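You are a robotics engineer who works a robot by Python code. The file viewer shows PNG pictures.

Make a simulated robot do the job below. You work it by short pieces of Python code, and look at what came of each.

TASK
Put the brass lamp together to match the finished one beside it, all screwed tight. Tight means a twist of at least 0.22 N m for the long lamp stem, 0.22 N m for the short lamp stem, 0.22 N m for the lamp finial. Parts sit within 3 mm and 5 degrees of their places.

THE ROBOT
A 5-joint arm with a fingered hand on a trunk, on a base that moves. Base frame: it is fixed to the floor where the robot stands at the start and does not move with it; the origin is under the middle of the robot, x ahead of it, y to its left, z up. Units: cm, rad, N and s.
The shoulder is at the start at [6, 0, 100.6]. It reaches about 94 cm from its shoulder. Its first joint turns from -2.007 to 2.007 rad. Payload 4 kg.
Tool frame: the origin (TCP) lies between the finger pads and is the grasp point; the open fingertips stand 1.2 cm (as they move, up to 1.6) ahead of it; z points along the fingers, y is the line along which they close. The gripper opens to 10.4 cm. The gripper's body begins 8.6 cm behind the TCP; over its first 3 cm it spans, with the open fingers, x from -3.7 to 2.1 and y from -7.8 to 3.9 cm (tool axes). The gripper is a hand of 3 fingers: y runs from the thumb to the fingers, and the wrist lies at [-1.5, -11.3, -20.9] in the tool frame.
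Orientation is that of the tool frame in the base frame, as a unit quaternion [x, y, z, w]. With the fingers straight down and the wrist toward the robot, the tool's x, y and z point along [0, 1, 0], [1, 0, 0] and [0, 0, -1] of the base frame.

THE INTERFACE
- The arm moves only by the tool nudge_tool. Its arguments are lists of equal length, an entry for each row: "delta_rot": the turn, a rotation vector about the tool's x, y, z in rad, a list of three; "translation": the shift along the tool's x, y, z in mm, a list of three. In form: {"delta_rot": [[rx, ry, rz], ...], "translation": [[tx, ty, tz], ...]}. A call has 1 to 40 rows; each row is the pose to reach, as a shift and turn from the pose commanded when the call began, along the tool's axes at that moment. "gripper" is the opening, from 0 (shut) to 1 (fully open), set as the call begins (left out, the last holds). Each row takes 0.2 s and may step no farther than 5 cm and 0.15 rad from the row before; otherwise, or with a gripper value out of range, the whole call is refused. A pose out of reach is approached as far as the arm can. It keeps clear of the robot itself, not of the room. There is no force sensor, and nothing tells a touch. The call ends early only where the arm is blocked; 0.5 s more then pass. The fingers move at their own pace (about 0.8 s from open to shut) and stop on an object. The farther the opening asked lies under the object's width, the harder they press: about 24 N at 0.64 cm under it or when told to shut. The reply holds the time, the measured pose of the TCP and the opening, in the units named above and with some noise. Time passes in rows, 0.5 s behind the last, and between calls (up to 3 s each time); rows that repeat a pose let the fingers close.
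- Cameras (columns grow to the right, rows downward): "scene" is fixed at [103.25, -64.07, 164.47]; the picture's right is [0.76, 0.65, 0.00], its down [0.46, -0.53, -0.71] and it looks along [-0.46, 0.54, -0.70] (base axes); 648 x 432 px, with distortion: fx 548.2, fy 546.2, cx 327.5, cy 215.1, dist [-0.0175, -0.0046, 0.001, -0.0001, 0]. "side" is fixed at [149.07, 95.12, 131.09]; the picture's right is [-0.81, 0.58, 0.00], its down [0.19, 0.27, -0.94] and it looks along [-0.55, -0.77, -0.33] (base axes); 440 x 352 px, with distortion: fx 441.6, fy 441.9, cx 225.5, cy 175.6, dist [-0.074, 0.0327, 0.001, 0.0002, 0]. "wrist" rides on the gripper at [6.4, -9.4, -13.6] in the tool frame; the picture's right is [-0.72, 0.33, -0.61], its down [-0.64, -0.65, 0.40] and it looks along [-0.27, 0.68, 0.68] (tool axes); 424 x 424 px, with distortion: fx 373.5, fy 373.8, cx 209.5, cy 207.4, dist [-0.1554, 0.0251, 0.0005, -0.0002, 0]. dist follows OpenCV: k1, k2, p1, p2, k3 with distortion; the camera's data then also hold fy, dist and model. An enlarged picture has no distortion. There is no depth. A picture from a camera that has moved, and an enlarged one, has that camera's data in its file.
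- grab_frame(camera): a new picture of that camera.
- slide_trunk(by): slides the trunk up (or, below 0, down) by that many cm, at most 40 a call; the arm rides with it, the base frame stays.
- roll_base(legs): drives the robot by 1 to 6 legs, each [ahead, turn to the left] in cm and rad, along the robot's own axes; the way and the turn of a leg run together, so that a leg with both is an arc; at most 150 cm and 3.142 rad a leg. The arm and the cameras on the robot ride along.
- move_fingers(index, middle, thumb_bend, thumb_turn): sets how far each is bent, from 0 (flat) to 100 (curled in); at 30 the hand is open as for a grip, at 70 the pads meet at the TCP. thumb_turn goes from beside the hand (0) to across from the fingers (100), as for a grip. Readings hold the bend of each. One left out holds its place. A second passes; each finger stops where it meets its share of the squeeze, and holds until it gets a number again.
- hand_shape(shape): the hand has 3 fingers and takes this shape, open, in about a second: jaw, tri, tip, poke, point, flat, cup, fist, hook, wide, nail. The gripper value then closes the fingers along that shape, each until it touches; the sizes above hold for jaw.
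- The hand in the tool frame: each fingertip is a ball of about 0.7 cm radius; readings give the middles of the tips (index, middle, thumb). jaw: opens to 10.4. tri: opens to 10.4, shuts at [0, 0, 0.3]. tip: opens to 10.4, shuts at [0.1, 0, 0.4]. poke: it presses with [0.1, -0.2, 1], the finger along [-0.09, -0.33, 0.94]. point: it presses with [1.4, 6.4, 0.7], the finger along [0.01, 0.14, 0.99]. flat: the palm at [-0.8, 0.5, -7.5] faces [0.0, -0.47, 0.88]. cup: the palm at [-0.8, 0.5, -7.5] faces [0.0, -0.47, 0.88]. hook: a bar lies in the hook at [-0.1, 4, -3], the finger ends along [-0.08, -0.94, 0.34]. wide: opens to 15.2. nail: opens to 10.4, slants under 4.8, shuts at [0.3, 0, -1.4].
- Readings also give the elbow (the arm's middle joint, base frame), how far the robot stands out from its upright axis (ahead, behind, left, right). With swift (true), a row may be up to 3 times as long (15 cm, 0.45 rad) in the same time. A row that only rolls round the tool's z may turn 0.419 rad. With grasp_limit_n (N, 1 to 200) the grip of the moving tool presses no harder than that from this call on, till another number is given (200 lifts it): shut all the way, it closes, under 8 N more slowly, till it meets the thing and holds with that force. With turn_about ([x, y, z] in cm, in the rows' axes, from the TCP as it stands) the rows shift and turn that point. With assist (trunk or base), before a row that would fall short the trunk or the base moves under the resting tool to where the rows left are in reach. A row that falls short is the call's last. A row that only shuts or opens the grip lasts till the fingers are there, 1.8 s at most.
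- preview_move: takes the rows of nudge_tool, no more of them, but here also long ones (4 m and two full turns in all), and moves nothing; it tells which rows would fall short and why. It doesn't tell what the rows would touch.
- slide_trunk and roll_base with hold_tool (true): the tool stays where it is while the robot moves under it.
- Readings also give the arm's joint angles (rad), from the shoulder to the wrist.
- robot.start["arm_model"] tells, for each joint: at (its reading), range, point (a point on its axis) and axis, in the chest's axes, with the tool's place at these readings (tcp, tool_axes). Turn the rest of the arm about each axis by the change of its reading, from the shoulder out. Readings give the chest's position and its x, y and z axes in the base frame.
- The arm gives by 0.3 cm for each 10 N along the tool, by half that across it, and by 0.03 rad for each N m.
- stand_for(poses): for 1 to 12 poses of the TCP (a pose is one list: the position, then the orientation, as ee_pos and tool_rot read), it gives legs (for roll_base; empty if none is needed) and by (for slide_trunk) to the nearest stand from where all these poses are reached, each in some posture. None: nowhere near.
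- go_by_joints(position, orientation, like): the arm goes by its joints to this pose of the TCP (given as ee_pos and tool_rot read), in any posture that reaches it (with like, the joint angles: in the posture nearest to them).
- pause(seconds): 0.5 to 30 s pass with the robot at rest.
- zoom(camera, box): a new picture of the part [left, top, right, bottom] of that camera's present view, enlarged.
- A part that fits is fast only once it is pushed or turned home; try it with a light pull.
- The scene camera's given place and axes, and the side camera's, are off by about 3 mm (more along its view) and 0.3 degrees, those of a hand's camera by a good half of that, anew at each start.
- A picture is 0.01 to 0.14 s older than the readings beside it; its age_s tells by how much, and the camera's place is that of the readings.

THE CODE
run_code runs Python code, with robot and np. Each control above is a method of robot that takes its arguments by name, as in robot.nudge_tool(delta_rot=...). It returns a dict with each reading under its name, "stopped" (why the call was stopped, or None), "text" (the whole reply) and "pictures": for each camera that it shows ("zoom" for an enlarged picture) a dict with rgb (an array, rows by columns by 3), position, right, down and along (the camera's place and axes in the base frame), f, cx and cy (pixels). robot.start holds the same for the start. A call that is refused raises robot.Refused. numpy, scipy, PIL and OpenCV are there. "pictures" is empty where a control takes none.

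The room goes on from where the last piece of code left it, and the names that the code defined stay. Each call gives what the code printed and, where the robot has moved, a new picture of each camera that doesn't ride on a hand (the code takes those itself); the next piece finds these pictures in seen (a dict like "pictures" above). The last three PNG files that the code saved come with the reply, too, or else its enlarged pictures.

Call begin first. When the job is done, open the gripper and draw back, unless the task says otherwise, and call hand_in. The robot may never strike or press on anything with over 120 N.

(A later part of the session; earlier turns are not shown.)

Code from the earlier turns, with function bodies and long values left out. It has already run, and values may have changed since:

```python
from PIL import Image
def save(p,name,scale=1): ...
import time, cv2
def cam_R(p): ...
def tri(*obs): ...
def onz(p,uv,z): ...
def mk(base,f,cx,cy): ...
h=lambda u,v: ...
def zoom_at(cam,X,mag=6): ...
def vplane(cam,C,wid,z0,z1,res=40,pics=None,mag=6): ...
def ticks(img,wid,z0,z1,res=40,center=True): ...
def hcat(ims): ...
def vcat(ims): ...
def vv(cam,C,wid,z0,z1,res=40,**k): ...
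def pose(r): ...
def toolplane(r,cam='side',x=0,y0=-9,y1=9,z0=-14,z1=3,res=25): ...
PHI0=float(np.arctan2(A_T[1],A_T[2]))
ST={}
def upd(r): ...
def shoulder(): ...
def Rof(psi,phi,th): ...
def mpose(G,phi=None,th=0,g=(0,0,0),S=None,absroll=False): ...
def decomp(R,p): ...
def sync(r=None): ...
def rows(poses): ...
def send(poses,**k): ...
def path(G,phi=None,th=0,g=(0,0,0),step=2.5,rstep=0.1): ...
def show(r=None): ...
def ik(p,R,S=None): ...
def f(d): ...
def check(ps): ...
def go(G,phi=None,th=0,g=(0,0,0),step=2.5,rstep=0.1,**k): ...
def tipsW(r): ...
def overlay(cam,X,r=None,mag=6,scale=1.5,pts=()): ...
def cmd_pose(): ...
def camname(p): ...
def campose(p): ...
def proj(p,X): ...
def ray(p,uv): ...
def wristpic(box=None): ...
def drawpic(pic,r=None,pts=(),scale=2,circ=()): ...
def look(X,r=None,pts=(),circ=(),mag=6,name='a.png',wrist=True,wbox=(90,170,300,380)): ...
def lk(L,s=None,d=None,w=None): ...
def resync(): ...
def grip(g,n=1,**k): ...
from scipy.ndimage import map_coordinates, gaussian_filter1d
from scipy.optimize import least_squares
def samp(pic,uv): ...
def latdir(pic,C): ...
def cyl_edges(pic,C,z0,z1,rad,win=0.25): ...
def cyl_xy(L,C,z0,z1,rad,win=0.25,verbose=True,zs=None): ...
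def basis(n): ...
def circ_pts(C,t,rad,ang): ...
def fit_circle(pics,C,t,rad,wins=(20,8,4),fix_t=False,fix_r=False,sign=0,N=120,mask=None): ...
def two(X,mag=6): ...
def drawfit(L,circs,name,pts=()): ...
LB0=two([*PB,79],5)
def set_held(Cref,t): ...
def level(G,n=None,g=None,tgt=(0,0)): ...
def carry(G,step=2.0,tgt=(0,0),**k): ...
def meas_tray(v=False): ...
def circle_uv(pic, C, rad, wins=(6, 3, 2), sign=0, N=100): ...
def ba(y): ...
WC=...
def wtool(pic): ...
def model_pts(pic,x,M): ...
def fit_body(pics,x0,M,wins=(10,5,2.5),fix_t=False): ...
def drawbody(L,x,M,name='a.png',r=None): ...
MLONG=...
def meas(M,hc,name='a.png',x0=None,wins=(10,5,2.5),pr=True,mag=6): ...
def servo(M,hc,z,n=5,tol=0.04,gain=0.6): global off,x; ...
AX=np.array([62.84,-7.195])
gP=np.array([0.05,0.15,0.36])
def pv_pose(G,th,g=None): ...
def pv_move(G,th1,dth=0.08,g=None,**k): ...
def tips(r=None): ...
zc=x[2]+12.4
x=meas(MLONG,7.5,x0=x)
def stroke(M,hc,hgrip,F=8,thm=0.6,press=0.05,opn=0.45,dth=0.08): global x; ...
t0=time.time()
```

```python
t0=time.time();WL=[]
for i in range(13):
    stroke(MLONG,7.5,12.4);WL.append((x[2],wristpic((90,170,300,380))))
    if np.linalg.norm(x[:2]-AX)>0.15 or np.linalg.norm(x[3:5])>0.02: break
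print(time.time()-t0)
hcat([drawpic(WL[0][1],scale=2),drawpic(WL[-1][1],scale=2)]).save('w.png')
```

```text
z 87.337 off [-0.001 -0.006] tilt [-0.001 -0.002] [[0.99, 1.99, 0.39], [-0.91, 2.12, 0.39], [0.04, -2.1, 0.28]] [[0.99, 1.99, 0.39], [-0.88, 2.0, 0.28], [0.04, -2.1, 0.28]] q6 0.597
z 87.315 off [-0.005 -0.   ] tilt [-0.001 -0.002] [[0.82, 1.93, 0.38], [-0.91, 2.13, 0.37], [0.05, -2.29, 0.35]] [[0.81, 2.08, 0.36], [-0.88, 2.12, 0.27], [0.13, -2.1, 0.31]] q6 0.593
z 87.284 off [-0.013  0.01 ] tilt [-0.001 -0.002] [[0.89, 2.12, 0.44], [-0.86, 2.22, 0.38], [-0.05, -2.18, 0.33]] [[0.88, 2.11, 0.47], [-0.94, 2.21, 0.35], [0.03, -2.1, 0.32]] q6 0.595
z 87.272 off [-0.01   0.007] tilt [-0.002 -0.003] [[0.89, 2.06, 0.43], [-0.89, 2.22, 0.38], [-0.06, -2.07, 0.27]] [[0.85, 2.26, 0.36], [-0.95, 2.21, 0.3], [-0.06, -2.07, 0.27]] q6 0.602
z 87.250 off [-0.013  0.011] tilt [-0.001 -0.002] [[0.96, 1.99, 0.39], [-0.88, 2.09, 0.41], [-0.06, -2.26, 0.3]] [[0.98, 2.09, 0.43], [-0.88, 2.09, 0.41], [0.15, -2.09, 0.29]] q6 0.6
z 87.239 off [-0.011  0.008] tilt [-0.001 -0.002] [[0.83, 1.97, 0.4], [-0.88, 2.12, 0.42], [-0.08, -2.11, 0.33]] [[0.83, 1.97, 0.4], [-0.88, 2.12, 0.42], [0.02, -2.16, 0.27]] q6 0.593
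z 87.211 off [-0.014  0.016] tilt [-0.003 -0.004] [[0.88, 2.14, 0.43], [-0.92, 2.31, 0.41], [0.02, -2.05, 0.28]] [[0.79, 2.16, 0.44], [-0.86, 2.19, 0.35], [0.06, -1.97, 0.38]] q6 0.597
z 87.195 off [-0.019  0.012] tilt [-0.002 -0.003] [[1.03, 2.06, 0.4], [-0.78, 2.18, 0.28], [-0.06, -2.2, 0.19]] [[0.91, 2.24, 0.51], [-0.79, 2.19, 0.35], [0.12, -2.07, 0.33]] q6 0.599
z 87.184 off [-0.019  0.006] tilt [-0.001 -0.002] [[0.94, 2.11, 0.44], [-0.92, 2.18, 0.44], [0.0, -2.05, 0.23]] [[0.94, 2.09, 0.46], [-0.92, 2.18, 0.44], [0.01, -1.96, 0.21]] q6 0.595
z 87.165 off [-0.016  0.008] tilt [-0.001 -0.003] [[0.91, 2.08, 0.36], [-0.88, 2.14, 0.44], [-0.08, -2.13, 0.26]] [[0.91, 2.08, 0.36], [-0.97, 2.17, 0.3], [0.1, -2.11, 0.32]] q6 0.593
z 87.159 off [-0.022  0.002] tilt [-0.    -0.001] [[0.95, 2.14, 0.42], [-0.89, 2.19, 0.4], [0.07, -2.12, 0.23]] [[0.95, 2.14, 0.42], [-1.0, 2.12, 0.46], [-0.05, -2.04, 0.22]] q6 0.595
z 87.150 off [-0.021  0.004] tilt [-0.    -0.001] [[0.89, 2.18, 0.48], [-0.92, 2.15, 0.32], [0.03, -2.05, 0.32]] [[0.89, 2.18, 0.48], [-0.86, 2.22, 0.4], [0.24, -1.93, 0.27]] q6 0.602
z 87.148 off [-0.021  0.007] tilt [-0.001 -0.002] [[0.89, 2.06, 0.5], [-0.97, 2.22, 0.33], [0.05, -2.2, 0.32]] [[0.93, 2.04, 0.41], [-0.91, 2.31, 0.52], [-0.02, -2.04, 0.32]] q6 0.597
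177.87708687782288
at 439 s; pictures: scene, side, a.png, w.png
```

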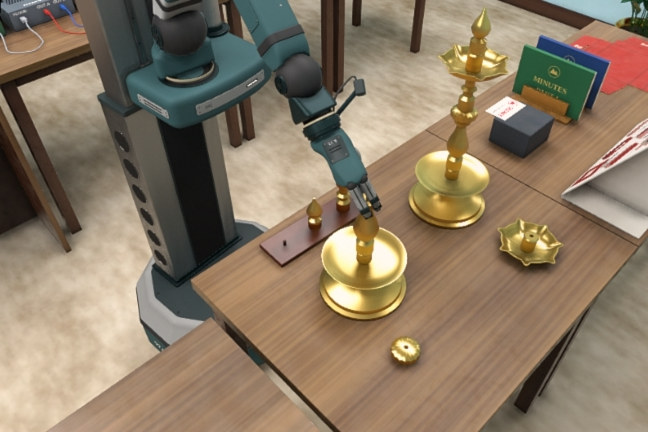

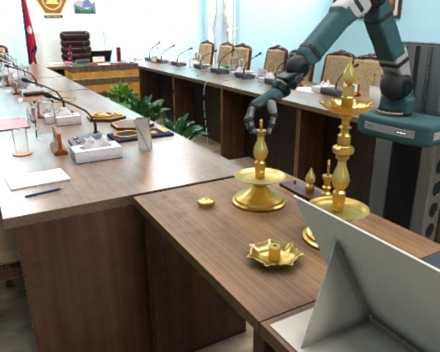

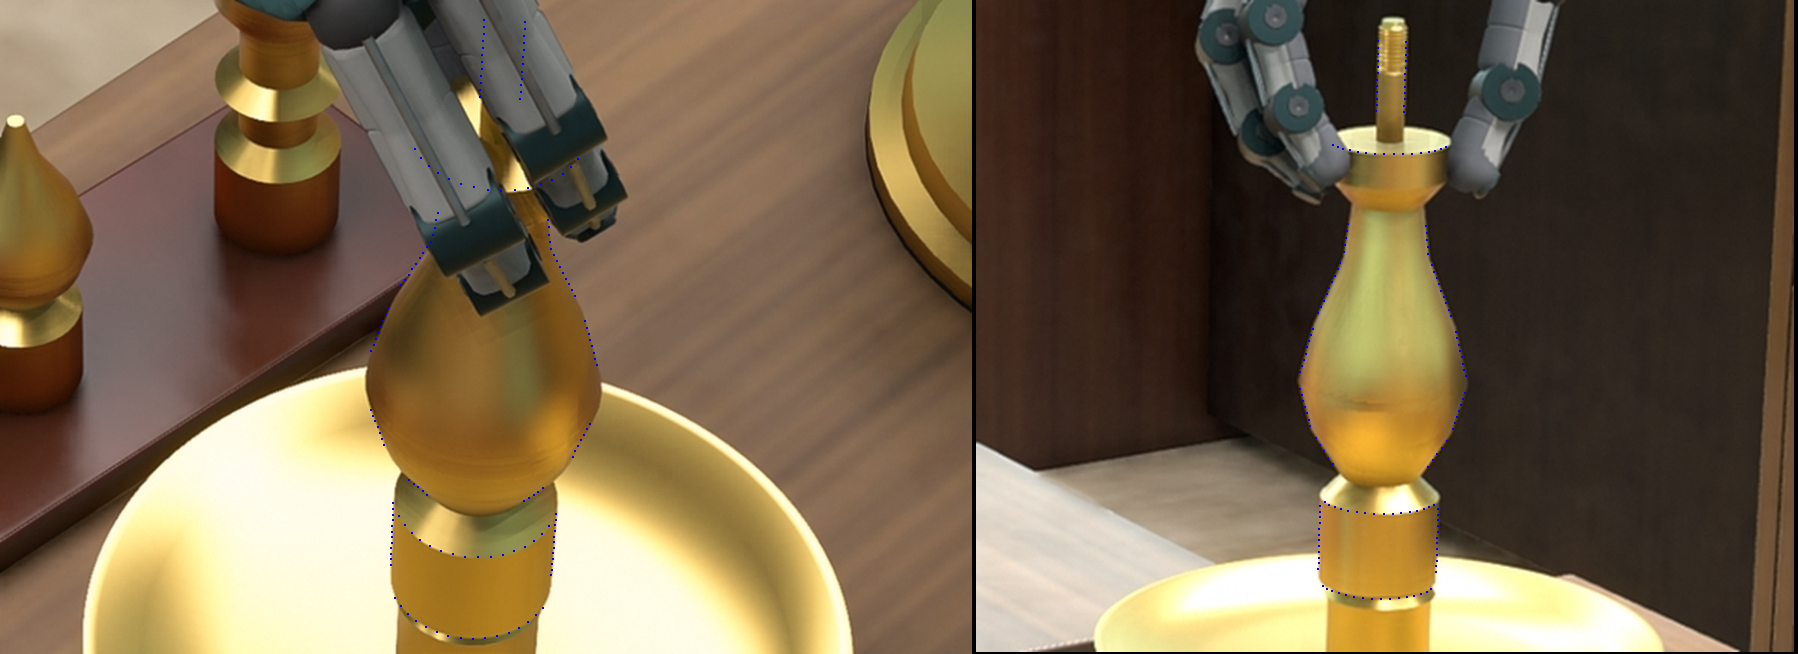

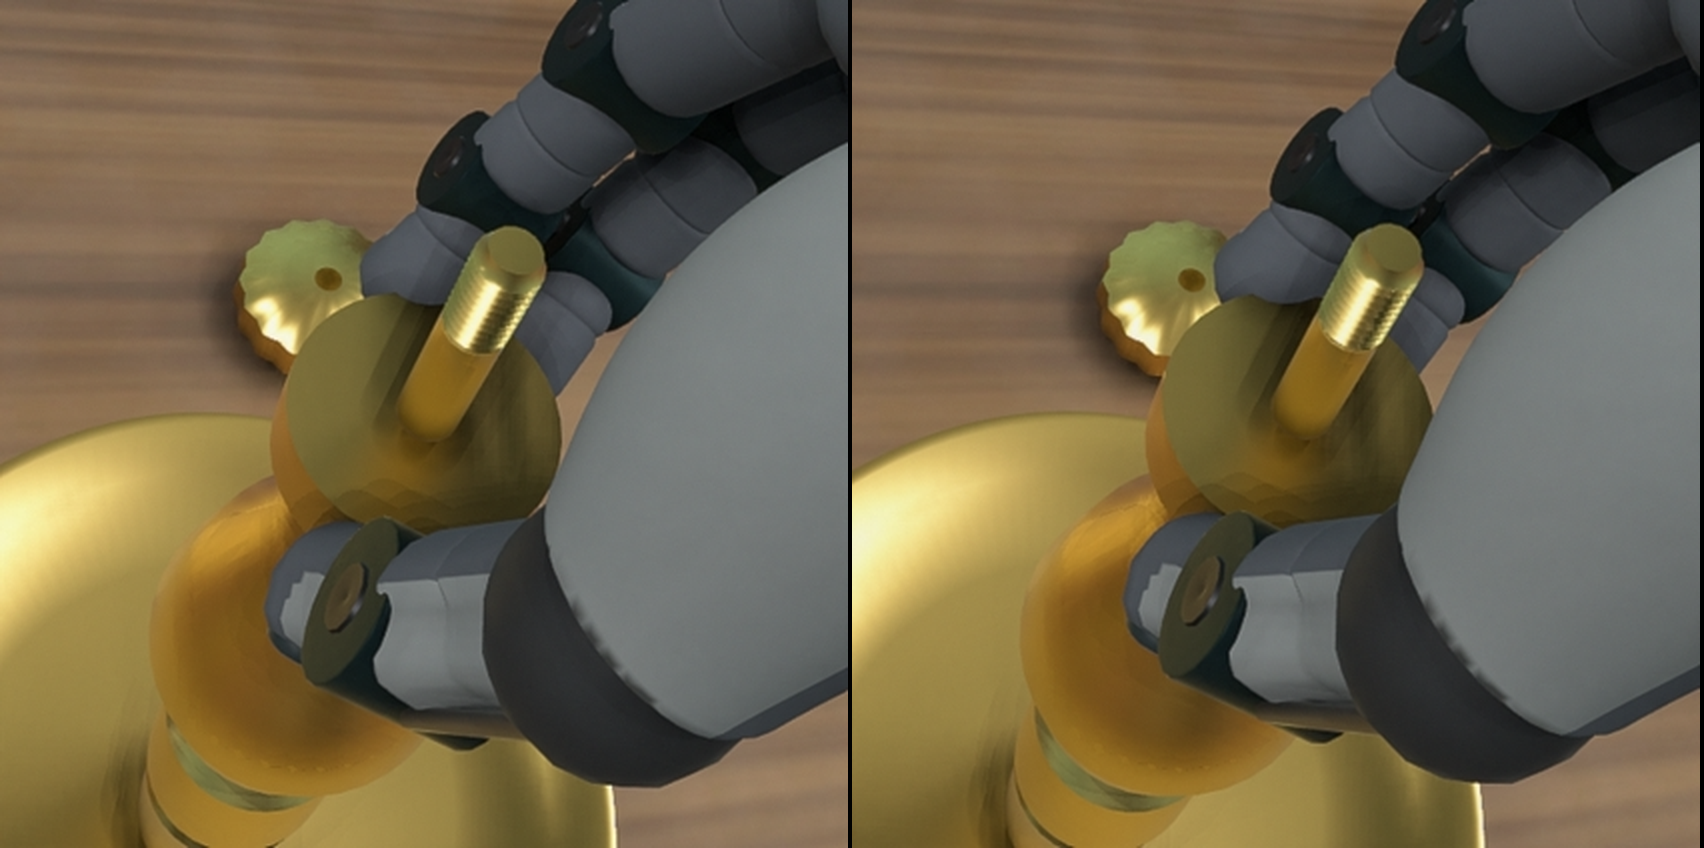

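```python
grip(0.45,2);r=pv_move([*AX,x[2]+12.4],0,0.1);x=meas(MLONG,7.5,x0=x,wins=(5,2.5),name=None)
def hp(img,s=4,gain=8):
    g=np.log(img.astype(np.float32).mean(2)+10);d=cv2.GaussianBlur(g,(0,0),0.8)-cv2.GaussianBlur(g,(0,0),s)
    return np.clip(128+d*gain*255,0,255).astype(np.uint8)
pb=zoom_at('scene',[AX[0]+3,AX[1]-4,78.5],6)
hcat([drawpic(pb,scale=1.4),Image.fromarray(hp(pb['rgb'])).convert('RGB').resize((907,610))]).save('a.png')
w=wristpic((160,235,231,306));w2=wristpic((100,260,200,360))
hcat([drawpic(w,scale=2),drawpic(w2,scale=2)]).save('b.png')
w3=wristpic();hcat([drawpic(w3,scale=2),Image.fromarray(hp(w2['rgb'])).convert('RGB').resize((848,848))]).save('c.png')
```

```text
bottom [62.815 -7.187 87.161] off [-0.035  0.023] tilt [ 0.001 -0.001] exp [62.819 -7.188 87.148] 0.93
at 442 s; pictures: scene, side, a.png, b.png, c.png
```

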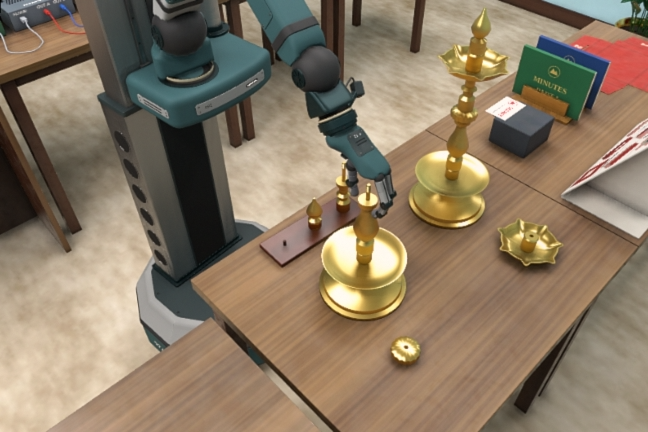

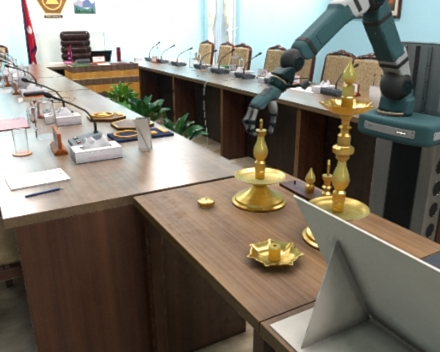

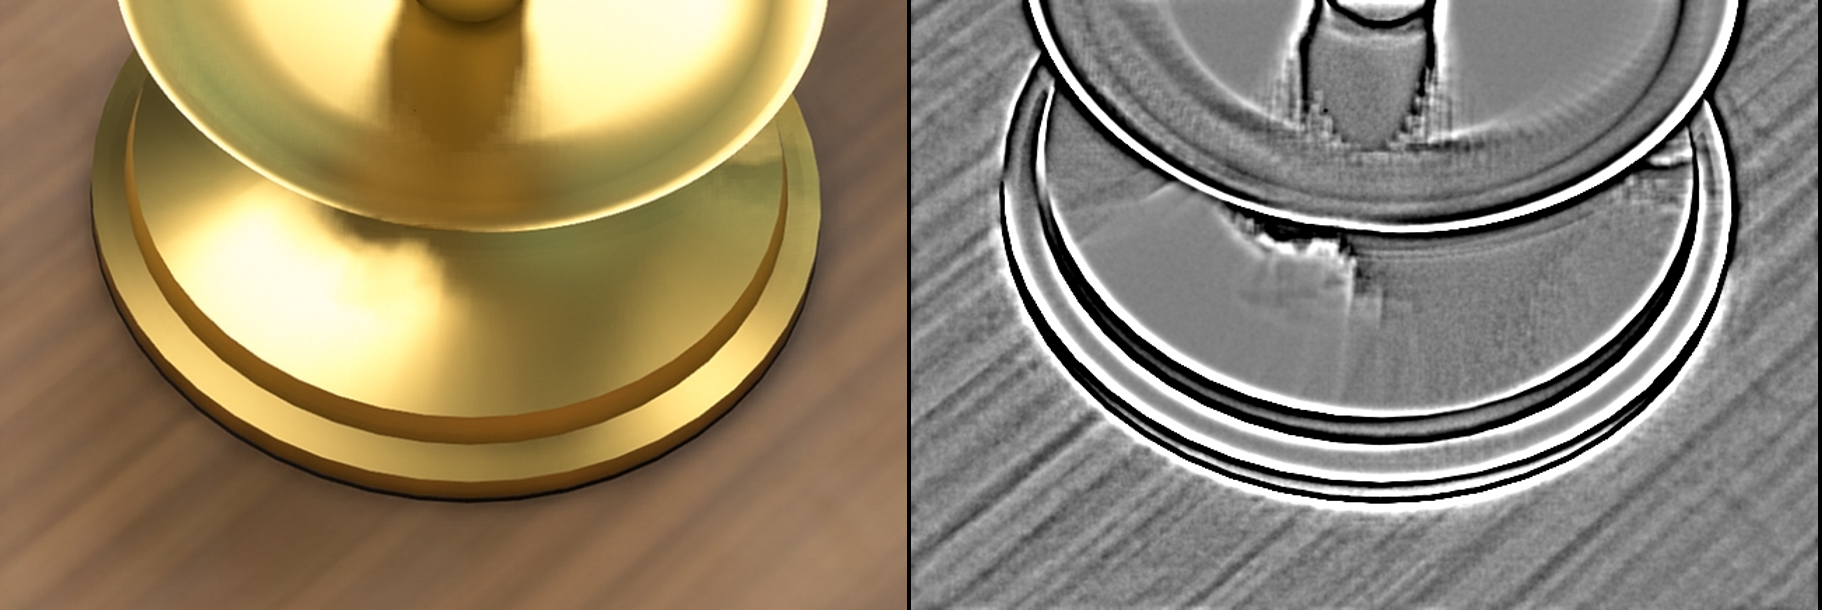

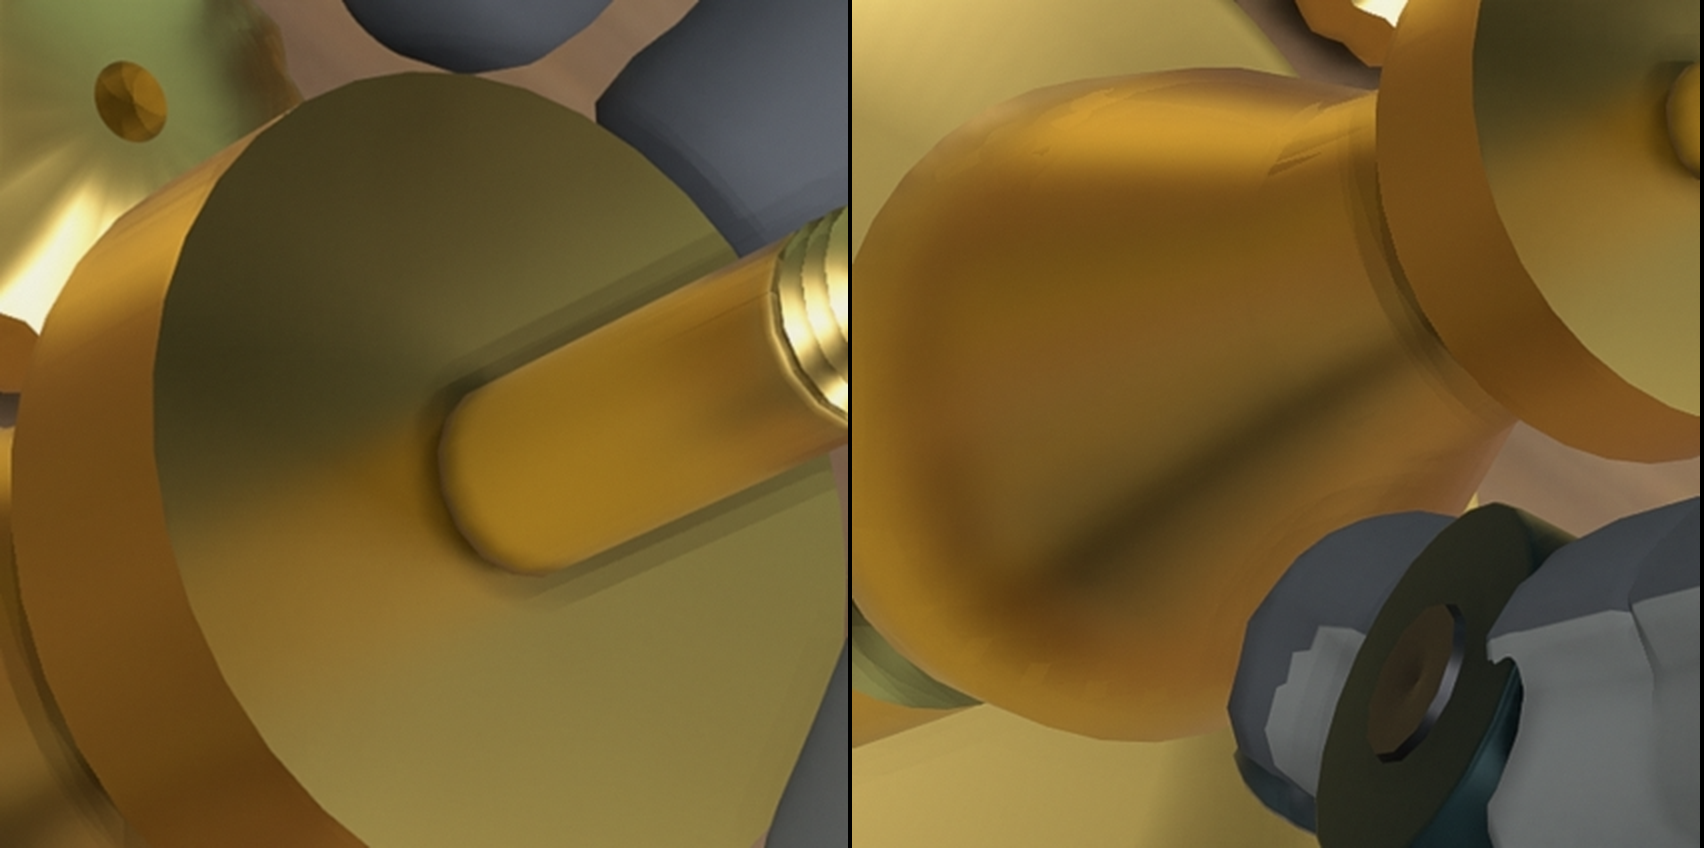

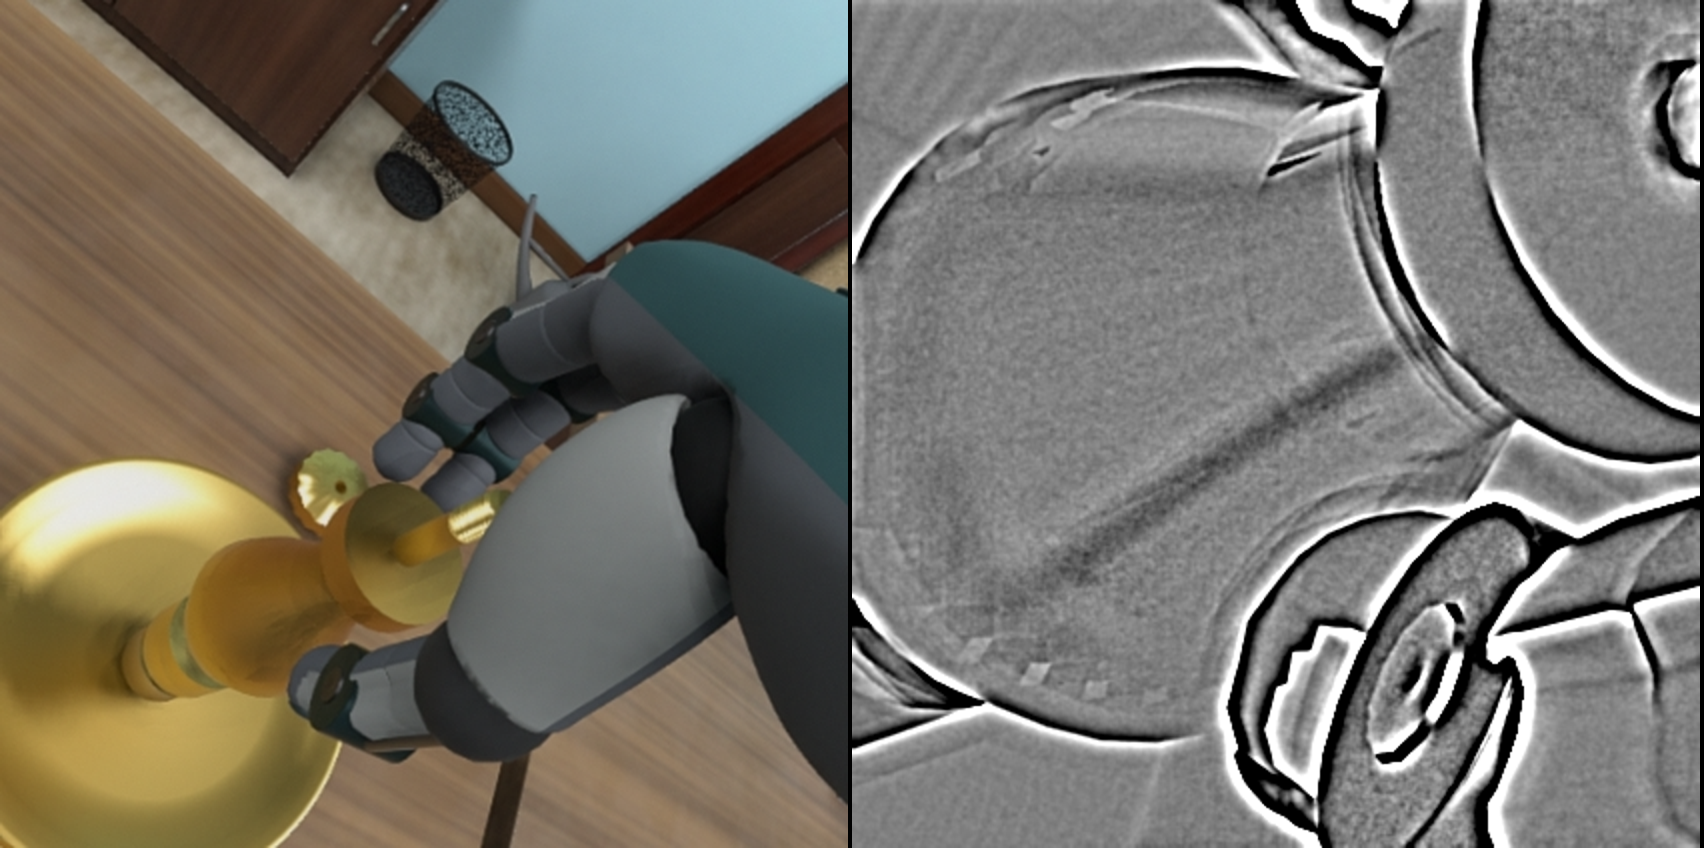

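```python
def wworld(pic):
    q=dict(pic);p,R=ST['p'],ST['R'];q['position']=p+R@WC['position']
    for k in('right','down','along'):q[k]=R@WC[k]
    q['cam']='wrist';return q
def edge_r(pic,C,rad,ang,win):
    rs=np.arange(-win,win,win/60)+rad;A,Rr=np.meshgrid(ang,rs,indexing='ij')
    Pp=np.stack([C[0]+Rr*np.cos(A),C[1]+Rr*np.sin(A),np.full_like(A,C[2])],-1)
    uv=proj(pic,Pp.reshape(-1,3)).reshape(A.shape+(2,));pxs=np.median(np.linalg.norm(uv[:,1]-uv[:,0],axis=1))
    g=np.linalg.norm(gaussian_filter1d(samp(pic,uv),max(1,1.0/pxs),axis=1,order=1),axis=2);i=np.clip(g.argmax(1),1,len(rs)-2);k=np.arange(len(ang))
    a,b,c=g[k,i-1],g[k,i],g[k,i+1];H,W=pic['rgb'].shape[:2];m=uv[k,i]
    ok=(m[:,0]>3)&(m[:,0]<W-4)&(m[:,1]>3)&(m[:,1]<H-4)
    return rs[i]+(win/60)*np.clip(0.5*(a-c)/(a-2*b+c-1e-9),-1,1),b/pxs*ok
def facets(pic,C,rad,a0,a1,Ns,win=0.12,win0=None):
    C=np.array(C,float);ang=np.radians(np.arange(a0,a1,0.4))
    for w in ([win0,win0/2] if win0 else [])+[win,win]:
        rr,wt=edge_r(pic,C,rad,ang,w);ok=wt>1.5
        so=least_squares(lambda y:(rr-rad-y[0]*np.cos(ang)-y[1]*np.sin(ang))[ok],[0,0],loss='cauchy',f_scale=0.02);C[:2]+=so.x
    rr,wt=edge_r(pic,C,rad,ang,win);ok=wt>1.5;t=(ang-ang.mean())/(np.ptp(ang)/2);out={}
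    for N in Ns:
        B=np.c_[np.polynomial.chebyshev.chebvander(t,6),np.cos(N*ang),np.sin(N*ang)];w=ok*1.0
        for it in range(6):
            co=np.linalg.lstsq(B*w[:,None],rr*w,rcond=None)[0];e=rr-B@co;s=1.5*np.median(np.abs(e[ok]))+1e-4;w=ok/np.sqrt(1+(e/(2*s))**2)
        out[N]=(round(float(np.hypot(*co[-2:])),4),round(float(np.degrees(np.arctan2(co[-1],co[-2]))/N),2),round(float(s),4))
    return out
AX=x[:2].copy()
Ns=[20,24,28,32,36,40,44,48,56,64]
for i in range(2):
    pb=zoom_at('scene',[AX[0]+3,AX[1]-4,78.5],6)
    print('base outer',facets(pb,[*AX,76.9],8.78,-135,25,Ns,0.12))
    print('base step',facets(pb,[*AX,77.9],7.88,-135,25,Ns,0.12,0.3))
    w=wworld(wristpic((160,235,241,316)))
    print('collar',facets(w,[*AX,x[2]+12.9],1.7,-30,200,Ns,0.05,0.5))
```

```text
base outer {20: (0.0012, -0.92, 0.0072), 24: (0.0009, 6.79, 0.0071), 28: (0.0005, 1.58, 0.0074), 32: (0.0012, -4.09, 0.0072), 36: (0.0002, 0.94, 0.0072), 40: (0.0003, -0.63, 0.0072), 44: (0.0011, 3.71, 0.0072), 48: (0.0075, 3.0, 0.0027), 56: (0.0011, -2.11, 0.0069), 64: (0.0004, -0.92, 0.007)}
base step {20: (0.0017, -5.9, 0.0077), 24: (0.0012, 2.89, 0.0077), 28: (0.0003, -2.22, 0.0078), 32: (0.0006, 5.49, 0.0076), 36: (0.0005, -3.15, 0.0076), 40: (0.001, 0.89, 0.0077), 44: (0.0006, 2.97, 0.0073), 48: (0.0062, 2.93, 0.0044), 56: (0.0003, 2.29, 0.0077), 64: (0.0006, 2.32, 0.0075)}
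collar {20: (0.0003, -6.36, 0.0024), 24: (0.0002, -2.08, 0.0024), 28: (0.0002, -1.22, 0.0025), 32: (0.0002, -3.53, 0.0024), 36: (0.002, 4.68, 0.0016), 40: (0.0005, 2.43, 0.0024), 44: (0.0003, 1.57, 0.0024), 48: (0.0001, -2.04, 0.0024), 56: (0.0002, 1.78, 0.0023), 64: (0.0002, -2.08, 0.0025)}
base outer {20: (0.0011, -0.84, 0.0071), 24: (0.0009, 6.9, 0.0071), 28: (0.0005, 1.9, 0.0072), 32: (0.0012, -4.01, 0.007), 36: (0.0002, 1.51, 0.0071), 40: (0.0004, -0.51, 0.0073), 44: (0.0012, 3.75, 0.0074), 48: (0.0075, 2.99, 0.0029), 56: (0.001, -2.14, 0.0071), 64: (0.0004, -0.91, 0.0071)}
base step {20: (0.0017, -5.79, 0.0076), 24: (0.0011, 3.0, 0.0076), 28: (0.0004, -1.91, 0.0076), 32: (0.0007, 5.48, 0.0074), 36: (0.0004, -2.94, 0.0075), 40: (0.001, 0.99, 0.0075), 44: (0.0006, 2.89, 0.0073), 48: (0.0062, 2.94, 0.0043), 56: (0.0003, 2.27, 0.0076), 64: (0.0006, 2.29, 0.0073)}
collar {20: (0.0003, -6.35, 0.0024), 24: (0.0001, -2.04, 0.0024), 28: (0.0002, -1.35, 0.0025), 32: (0.0002, -3.5, 0.0024), 36: (0.002, 4.68, 0.0016), 40: (0.0005, 2.54, 0.0024), 44: (0.0003, 1.69, 0.0024), 48: (0.0001, -2.27, 0.0024), 56: (0.0002, 2.1, 0.0024), 64: (0.0001, -1.92, 0.0025)}
at 442 s; pictures: 583_zoom.png, 584_zoom.png, 585_zoom.png
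```

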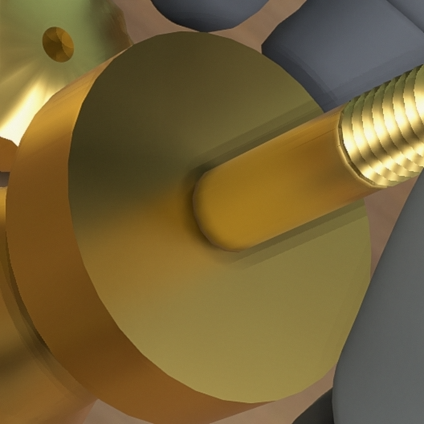

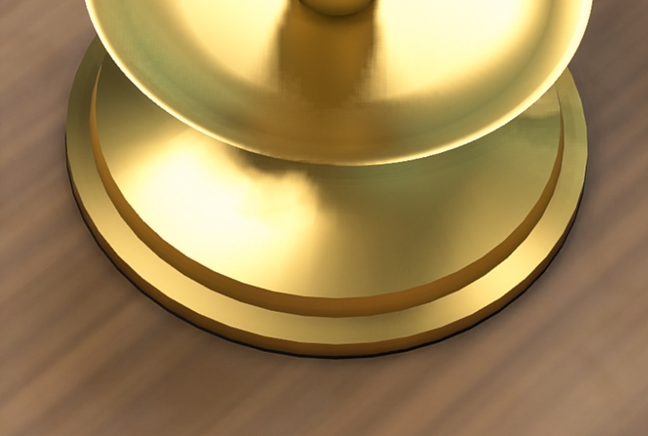

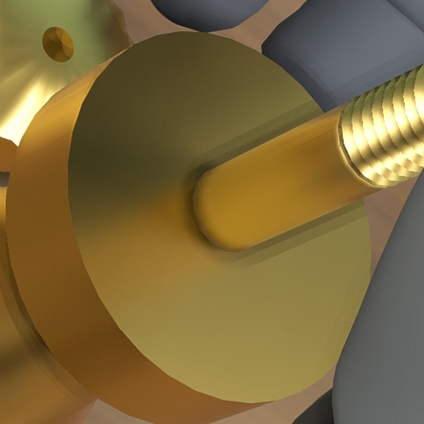

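```python
print('base at start',facets(LB0['scene'],[62.83,-7.19,76.9],8.78,-135,25,[48],0.12))
def base_phase():
    pb=zoom_at('scene',[AX[0]+3,AX[1]-4,78.5],6);return facets(pb,[*AX,76.9],8.78,-135,25,[48],0.12,0.3)[48]
def collar_phase(z,rad=1.7,box=(158,233,243,318),N=36):
    w=wworld(wristpic(box));ST['w']=w;yaw=np.degrees(np.arctan2(ST['R'][1,1],ST['R'][0,1]))
    return facets(w,[*AX,z],rad,yaw-20,yaw+150,[N],0.05,0.5)[N],yaw
def tighten(zc,ztop,F,ths,press=0.15,rad=1.7,opn=0.45,N=36,box=(158,233,243,318)):
    grip(opn,2);pv_move([*AX,zc],ths[0],0.12)
    b=base_phase();c,yaw=collar_phase(ztop,rad,box,N);print('open  yaw %.1f'%yaw,'base',b,'part',c)
    grip(0,3,grasp_limit_n=6);grip(0,2,grasp_limit_n=F)
    for th in ths:
        r=pv_move([*AX,zc-press],th,0.04)
        b=base_phase();c,yaw=collar_phase(ztop,rad,box,N)
        print('th %.2f yaw %.1f'%(th,yaw),'base',b,'part',c,'dq6 %.3f'%(r['joint angles'][6]-th),'dp',np.array(r['ee_pos'])-ST['p'],tips(r))
    pv_move([*AX,zc],ths[-1]);r=grip(opn,3);b=base_phase();c,yaw=collar_phase(ztop,rad,box,N);print('open  yaw %.1f'%yaw,'base',b,'part',c,'dq6 %.3f'%(r['joint angles'][6]-th))
tighten(x[2]+12.4,x[2]+12.9,24,np.arange(-0.4,0.41,0.08))
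x=meas(MLONG,7.5,x0=x,wins=(5,2.5))
```

```text
base at start {48: (0.0076, 2.96, 0.0041)}
open  yaw 11.1 base (0.0076, 2.99, 0.0029) part (0.0027, 4.67, 0.0014)
th -0.40 yaw 11.1 base (0.0076, 2.99, 0.0027) part (0.0023, 4.98, 0.0017) dq6 -0.001 dp [-0.16   0.176 -0.182] [[0.92, 2.02, 0.4], [-0.92, 2.02, 0.46], [-0.01, -1.97, 0.26]]
th -0.32 yaw 7.2 base (0.0076, 2.99, 0.0028) part (0.0028, 4.59, 0.0013) dq6 -0.003 dp [-0.163  0.195 -0.203] [[0.99, 1.98, 0.41], [-0.8, 2.11, 0.36], [-0.06, -2.04, 0.27]]
th -0.24 yaw 3.3 base (0.0076, 2.99, 0.0027) part (0.0025, 3.9, 0.0013) dq6 -0.004 dp [-0.135  0.233 -0.204] [[0.97, 1.86, 0.34], [-0.8, 2.11, 0.36], [-0.2, -2.01, 0.3]]
th -0.16 yaw -0.7 base (0.0076, 2.99, 0.0029) part (0.0025, 0.39, 0.0013) dq6 -0.006 dp [-0.024  0.08  -0.144] [[0.97, 1.86, 0.34], [-0.78, 2.05, 0.31], [-0.12, -2.0, 0.24]]
th -0.08 yaw -4.6 base (0.0076, 3.0, 0.0028) part (0.0025, -2.76, 0.0012) dq6 -0.006 dp [-0.012  0.067 -0.163] [[0.97, 1.86, 0.34], [-1.01, 2.11, 0.19], [-0.02, -1.97, 0.28]]
th 0.00 yaw -8.5 base (0.0075, 3.0, 0.0028) part (0.0026, -4.08, 0.0013) dq6 -0.005 dp [-0.029  0.074 -0.171] [[0.97, 1.86, 0.34], [-1.01, 2.11, 0.19], [-0.02, -1.97, 0.28]]
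th 0.08 yaw -12.5 base (0.0076, 3.01, 0.0025) part (0.0026, 3.2, 0.0013) dq6 -0.010 dp [-0.014  0.05  -0.178] [[0.97, 1.86, 0.34], [-0.97, 2.09, 0.32], [-0.02, -1.97, 0.28]]
th 0.16 yaw -16.4 base (0.0076, 3.01, 0.0026) part (0.0025, 0.74, 0.0015) dq6 -0.012 dp [ 0.023  0.106 -0.184] [[0.97, 1.86, 0.34], [-0.97, 2.09, 0.32], [-0.02, -1.97, 0.28]]
th 0.24 yaw -20.3 base (0.0076, 3.0, 0.0025) part (0.0029, -2.49, 0.0014) dq6 -0.011 dp [ 0.021  0.131 -0.169] [[0.9, 1.97, 0.39], [-0.96, 2.17, 0.39], [-0.02, -1.97, 0.28]]
th 0.32 yaw -24.2 base (0.0076, 3.0, 0.0027) part (0.0024, 3.25, 0.0016) dq6 -0.008 dp [ 0.011  0.145 -0.154] [[0.72, 1.95, 0.36], [-0.96, 2.17, 0.39], [0.05, -1.86, 0.18]]
th 0.40 yaw -27.9 base (0.0076, 2.98, 0.0027) part (0.0024, 1.63, 0.0018) dq6 -0.014 dp [ 0.032  0.158 -0.167] [[0.72, 1.95, 0.36], [-0.96, 2.17, 0.39], [0.05, -1.86, 0.18]]
open  yaw -27.9 base (0.0077, 2.97, 0.0025) part (0.0023, 2.81, 0.0017) dq6 -0.006
bottom [62.817 -7.191 87.163] off [-0.033  0.019] tilt [ 0.    -0.001] exp [62.815 -7.187 87.161] 0.9
at 457 s; pictures: scene, side, a.png
```

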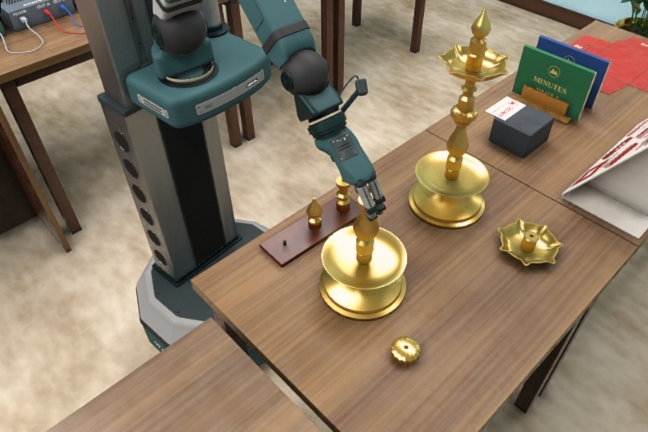

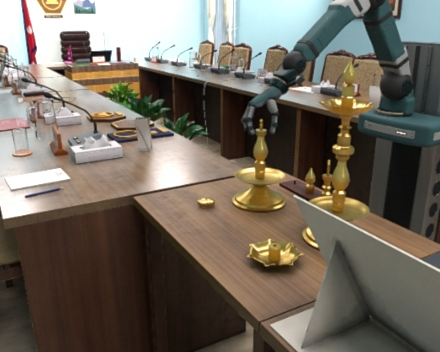

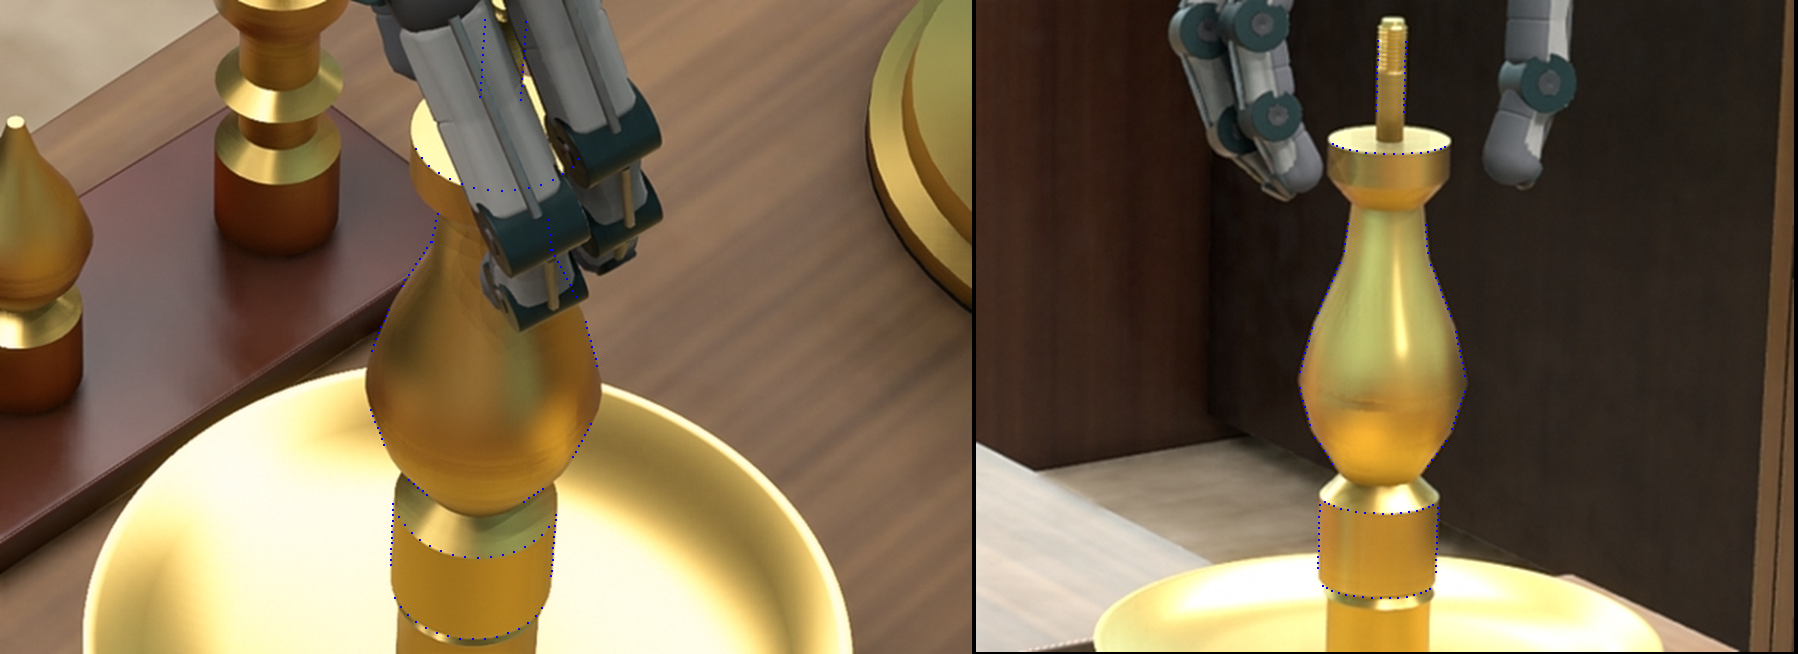

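```python
tighten(x[2]+12.4,x[2]+12.9,24,np.arange(-0.48,0.49,0.08))
x=meas(MLONG,7.5,x0=x,wins=(5,2.5))
```

```text
open  yaw 14.9 base (0.0077, 2.98, 0.0027) part (0.0025, 3.06, 0.0016)
th -0.48 yaw 14.9 base (0.0076, 2.97, 0.0026) part (0.0025, 2.93, 0.0021) dq6 0.000 dp [-0.144  0.168 -0.181] [[0.84, 2.04, 0.43], [-1.03, 2.15, 0.33], [0.02, -2.06, 0.28]]
th -0.40 yaw 11.1 base (0.0077, 2.96, 0.0026) part (0.0023, 2.4, 0.0019) dq6 -0.007 dp [-0.11   0.166 -0.194] [[0.84, 2.04, 0.43], [-1.03, 2.15, 0.33], [-0.07, -2.03, 0.17]]
th -0.32 yaw 7.2 base (0.0078, 2.97, 0.0027) part (0.0025, 2.52, 0.0014) dq6 -0.005 dp [-0.113  0.225 -0.196] [[0.9, 1.84, 0.47], [-0.86, 2.07, 0.36], [-0.31, -1.99, 0.19]]
th -0.24 yaw 3.3 base (0.0077, 2.96, 0.0028) part (0.0026, 2.21, 0.0013) dq6 -0.006 dp [-0.165  0.183 -0.176] [[0.9, 1.84, 0.47], [-0.86, 2.07, 0.36], [-0.31, -1.99, 0.19]]
th -0.16 yaw -0.6 base (0.0076, 2.97, 0.0026) part (0.0024, 1.81, 0.0015) dq6 -0.008 dp [-0.164  0.18  -0.186] [[0.95, 1.88, 0.44], [-0.86, 2.07, 0.36], [-0.31, -1.99, 0.19]]
th -0.08 yaw -4.6 base (0.0076, 2.96, 0.0028) part (0.0024, 1.39, 0.0014) dq6 -0.009 dp [-0.152  0.208 -0.195] [[0.98, 1.79, 0.45], [-0.86, 2.07, 0.36], [-0.13, -2.0, 0.14]]
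th 0.00 yaw -8.5 base (0.0075, 2.98, 0.0028) part (0.0026, -2.82, 0.0014) dq6 -0.009 dp [-0.159  0.214 -0.203] [[0.96, 1.88, 0.45], [-0.86, 2.07, 0.36], [-0.12, -1.98, 0.15]]
th 0.08 yaw -12.5 base (0.0075, 2.98, 0.0029) part (0.0028, 3.67, 0.0016) dq6 -0.012 dp [-0.134  0.21  -0.2  ] [[0.96, 1.88, 0.45], [-0.86, 2.07, 0.36], [0.03, -2.1, 0.22]]
th 0.16 yaw -16.4 base (0.0076, 2.98, 0.0028) part (0.0059, 0.63, 0.0233) dq6 -0.005 dp [ 0.103  0.276 -0.236] [[0.8, 1.37, 0.31], [-1.05, 1.79, 0.16], [1.62, -0.65, -0.18]]
th 0.24 yaw -20.4 base (0.007, 3.16, 0.003) part (0.0109, -3.67, 0.0263) dq6 -0.006 dp [ 0.172  0.07  -0.152] [[0.82, 1.27, 0.35], [-1.05, 1.79, 0.16], [1.43, -0.69, -0.14]]
th 0.32 yaw -24.3 base (0.0073, 3.06, 0.0032) part (0.0029, -2.73, 0.028) dq6 -0.006 dp [ 0.161 -0.016 -0.076] [[0.82, 1.27, 0.35], [-1.06, 1.89, 0.18], [1.33, -0.78, -0.11]]
th 0.40 yaw -28.1 base (0.0074, 3.16, 0.0034) part (0.0008, 4.6, 0.0184) dq6 -0.009 dp [ 0.172  0.027 -0.049] [[0.76, 1.2, 0.34], [-1.06, 1.89, 0.18], [1.28, -0.88, -0.06]]
th 0.48 yaw -31.8 base (0.0074, 3.11, 0.0032) part (0.0055, 0.59, 0.0271) dq6 -0.009 dp [ 0.215 -0.    -0.101] [[0.76, 1.2, 0.34], [-1.02, 1.97, 0.31], [1.2, -0.95, 0.03]]
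open  yaw -31.8 base (0.0074, 1.8, 0.003) part (0.0025, 4.67, 0.0112) dq6 -0.002
bottom [62.746 -7.46  87.179] off [-0.104 -0.25 ] tilt [0.005 0.005] exp [62.817 -7.191 87.163] 0.88
at 476 s; pictures: scene, side, a.png
```

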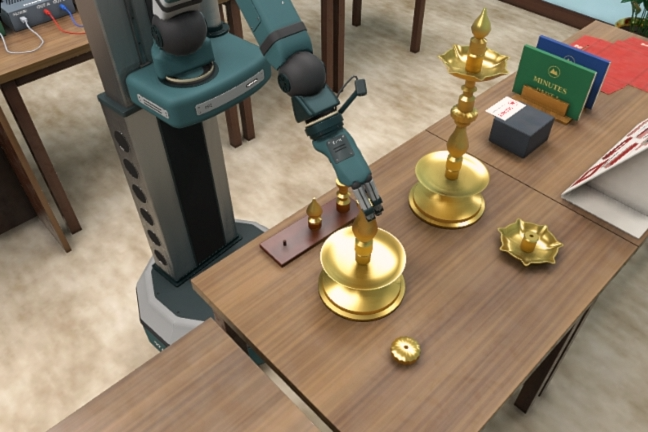

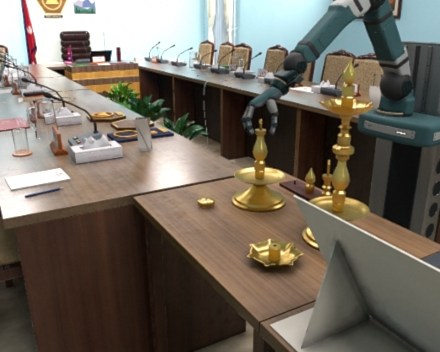

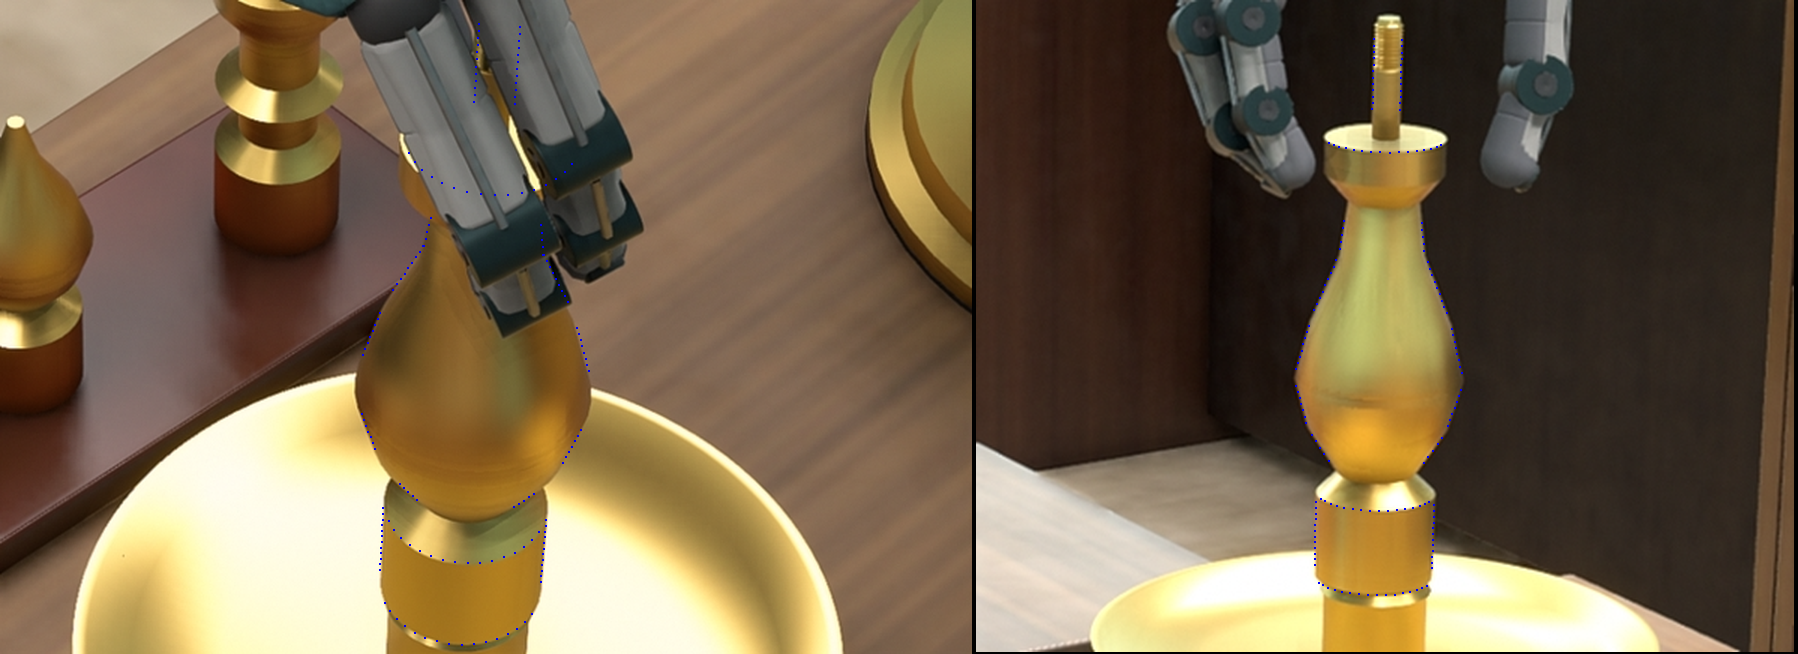

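```python
r=pv_move([*x[:2],x[2]+12.4],0,0.1,gripper=0.52)
r=go([*x[:2],x[2]+19],g=gP,step=0.8)
for i in range(2): x=meas(MLONG,7.5,x0=x)
AX=x[:2].copy();STUD=AX.copy()
print(base_phase())
xr,m,fr=fit_circle(two([*AX,85],5).values(),[*AX,85.3],[0,0],8.19,wins=(8,4,3),sign=-1);print('tray rim',xr,m,fr)
xref=meas(MLONG,7.5,x0=[62.58,24.86,87.15,0,0],name='b.png')
```

```text
bottom [62.748 -7.444 87.155] off [-0.102 -0.234] tilt [ 0.001 -0.002] exp [62.746 -7.46  87.179] 0.93
bottom [62.744 -7.445 87.156] off [-0.106 -0.235] tilt [ 0.001 -0.002] exp [62.748 -7.444 87.155] 0.93
(0.0073, 1.81, 0.0031)
tray rim [62.712 -7.417 85.314  0.002  0.001  8.178] 0.22765263343219677 0.9457013574660633
bottom [62.56  24.878 87.196] off [-0.185 32.323] tilt [ 0.002 -0.001] exp [62.58 24.86 87.15] 0.9
at 479 s; pictures: scene, side, a.png, b.png
```

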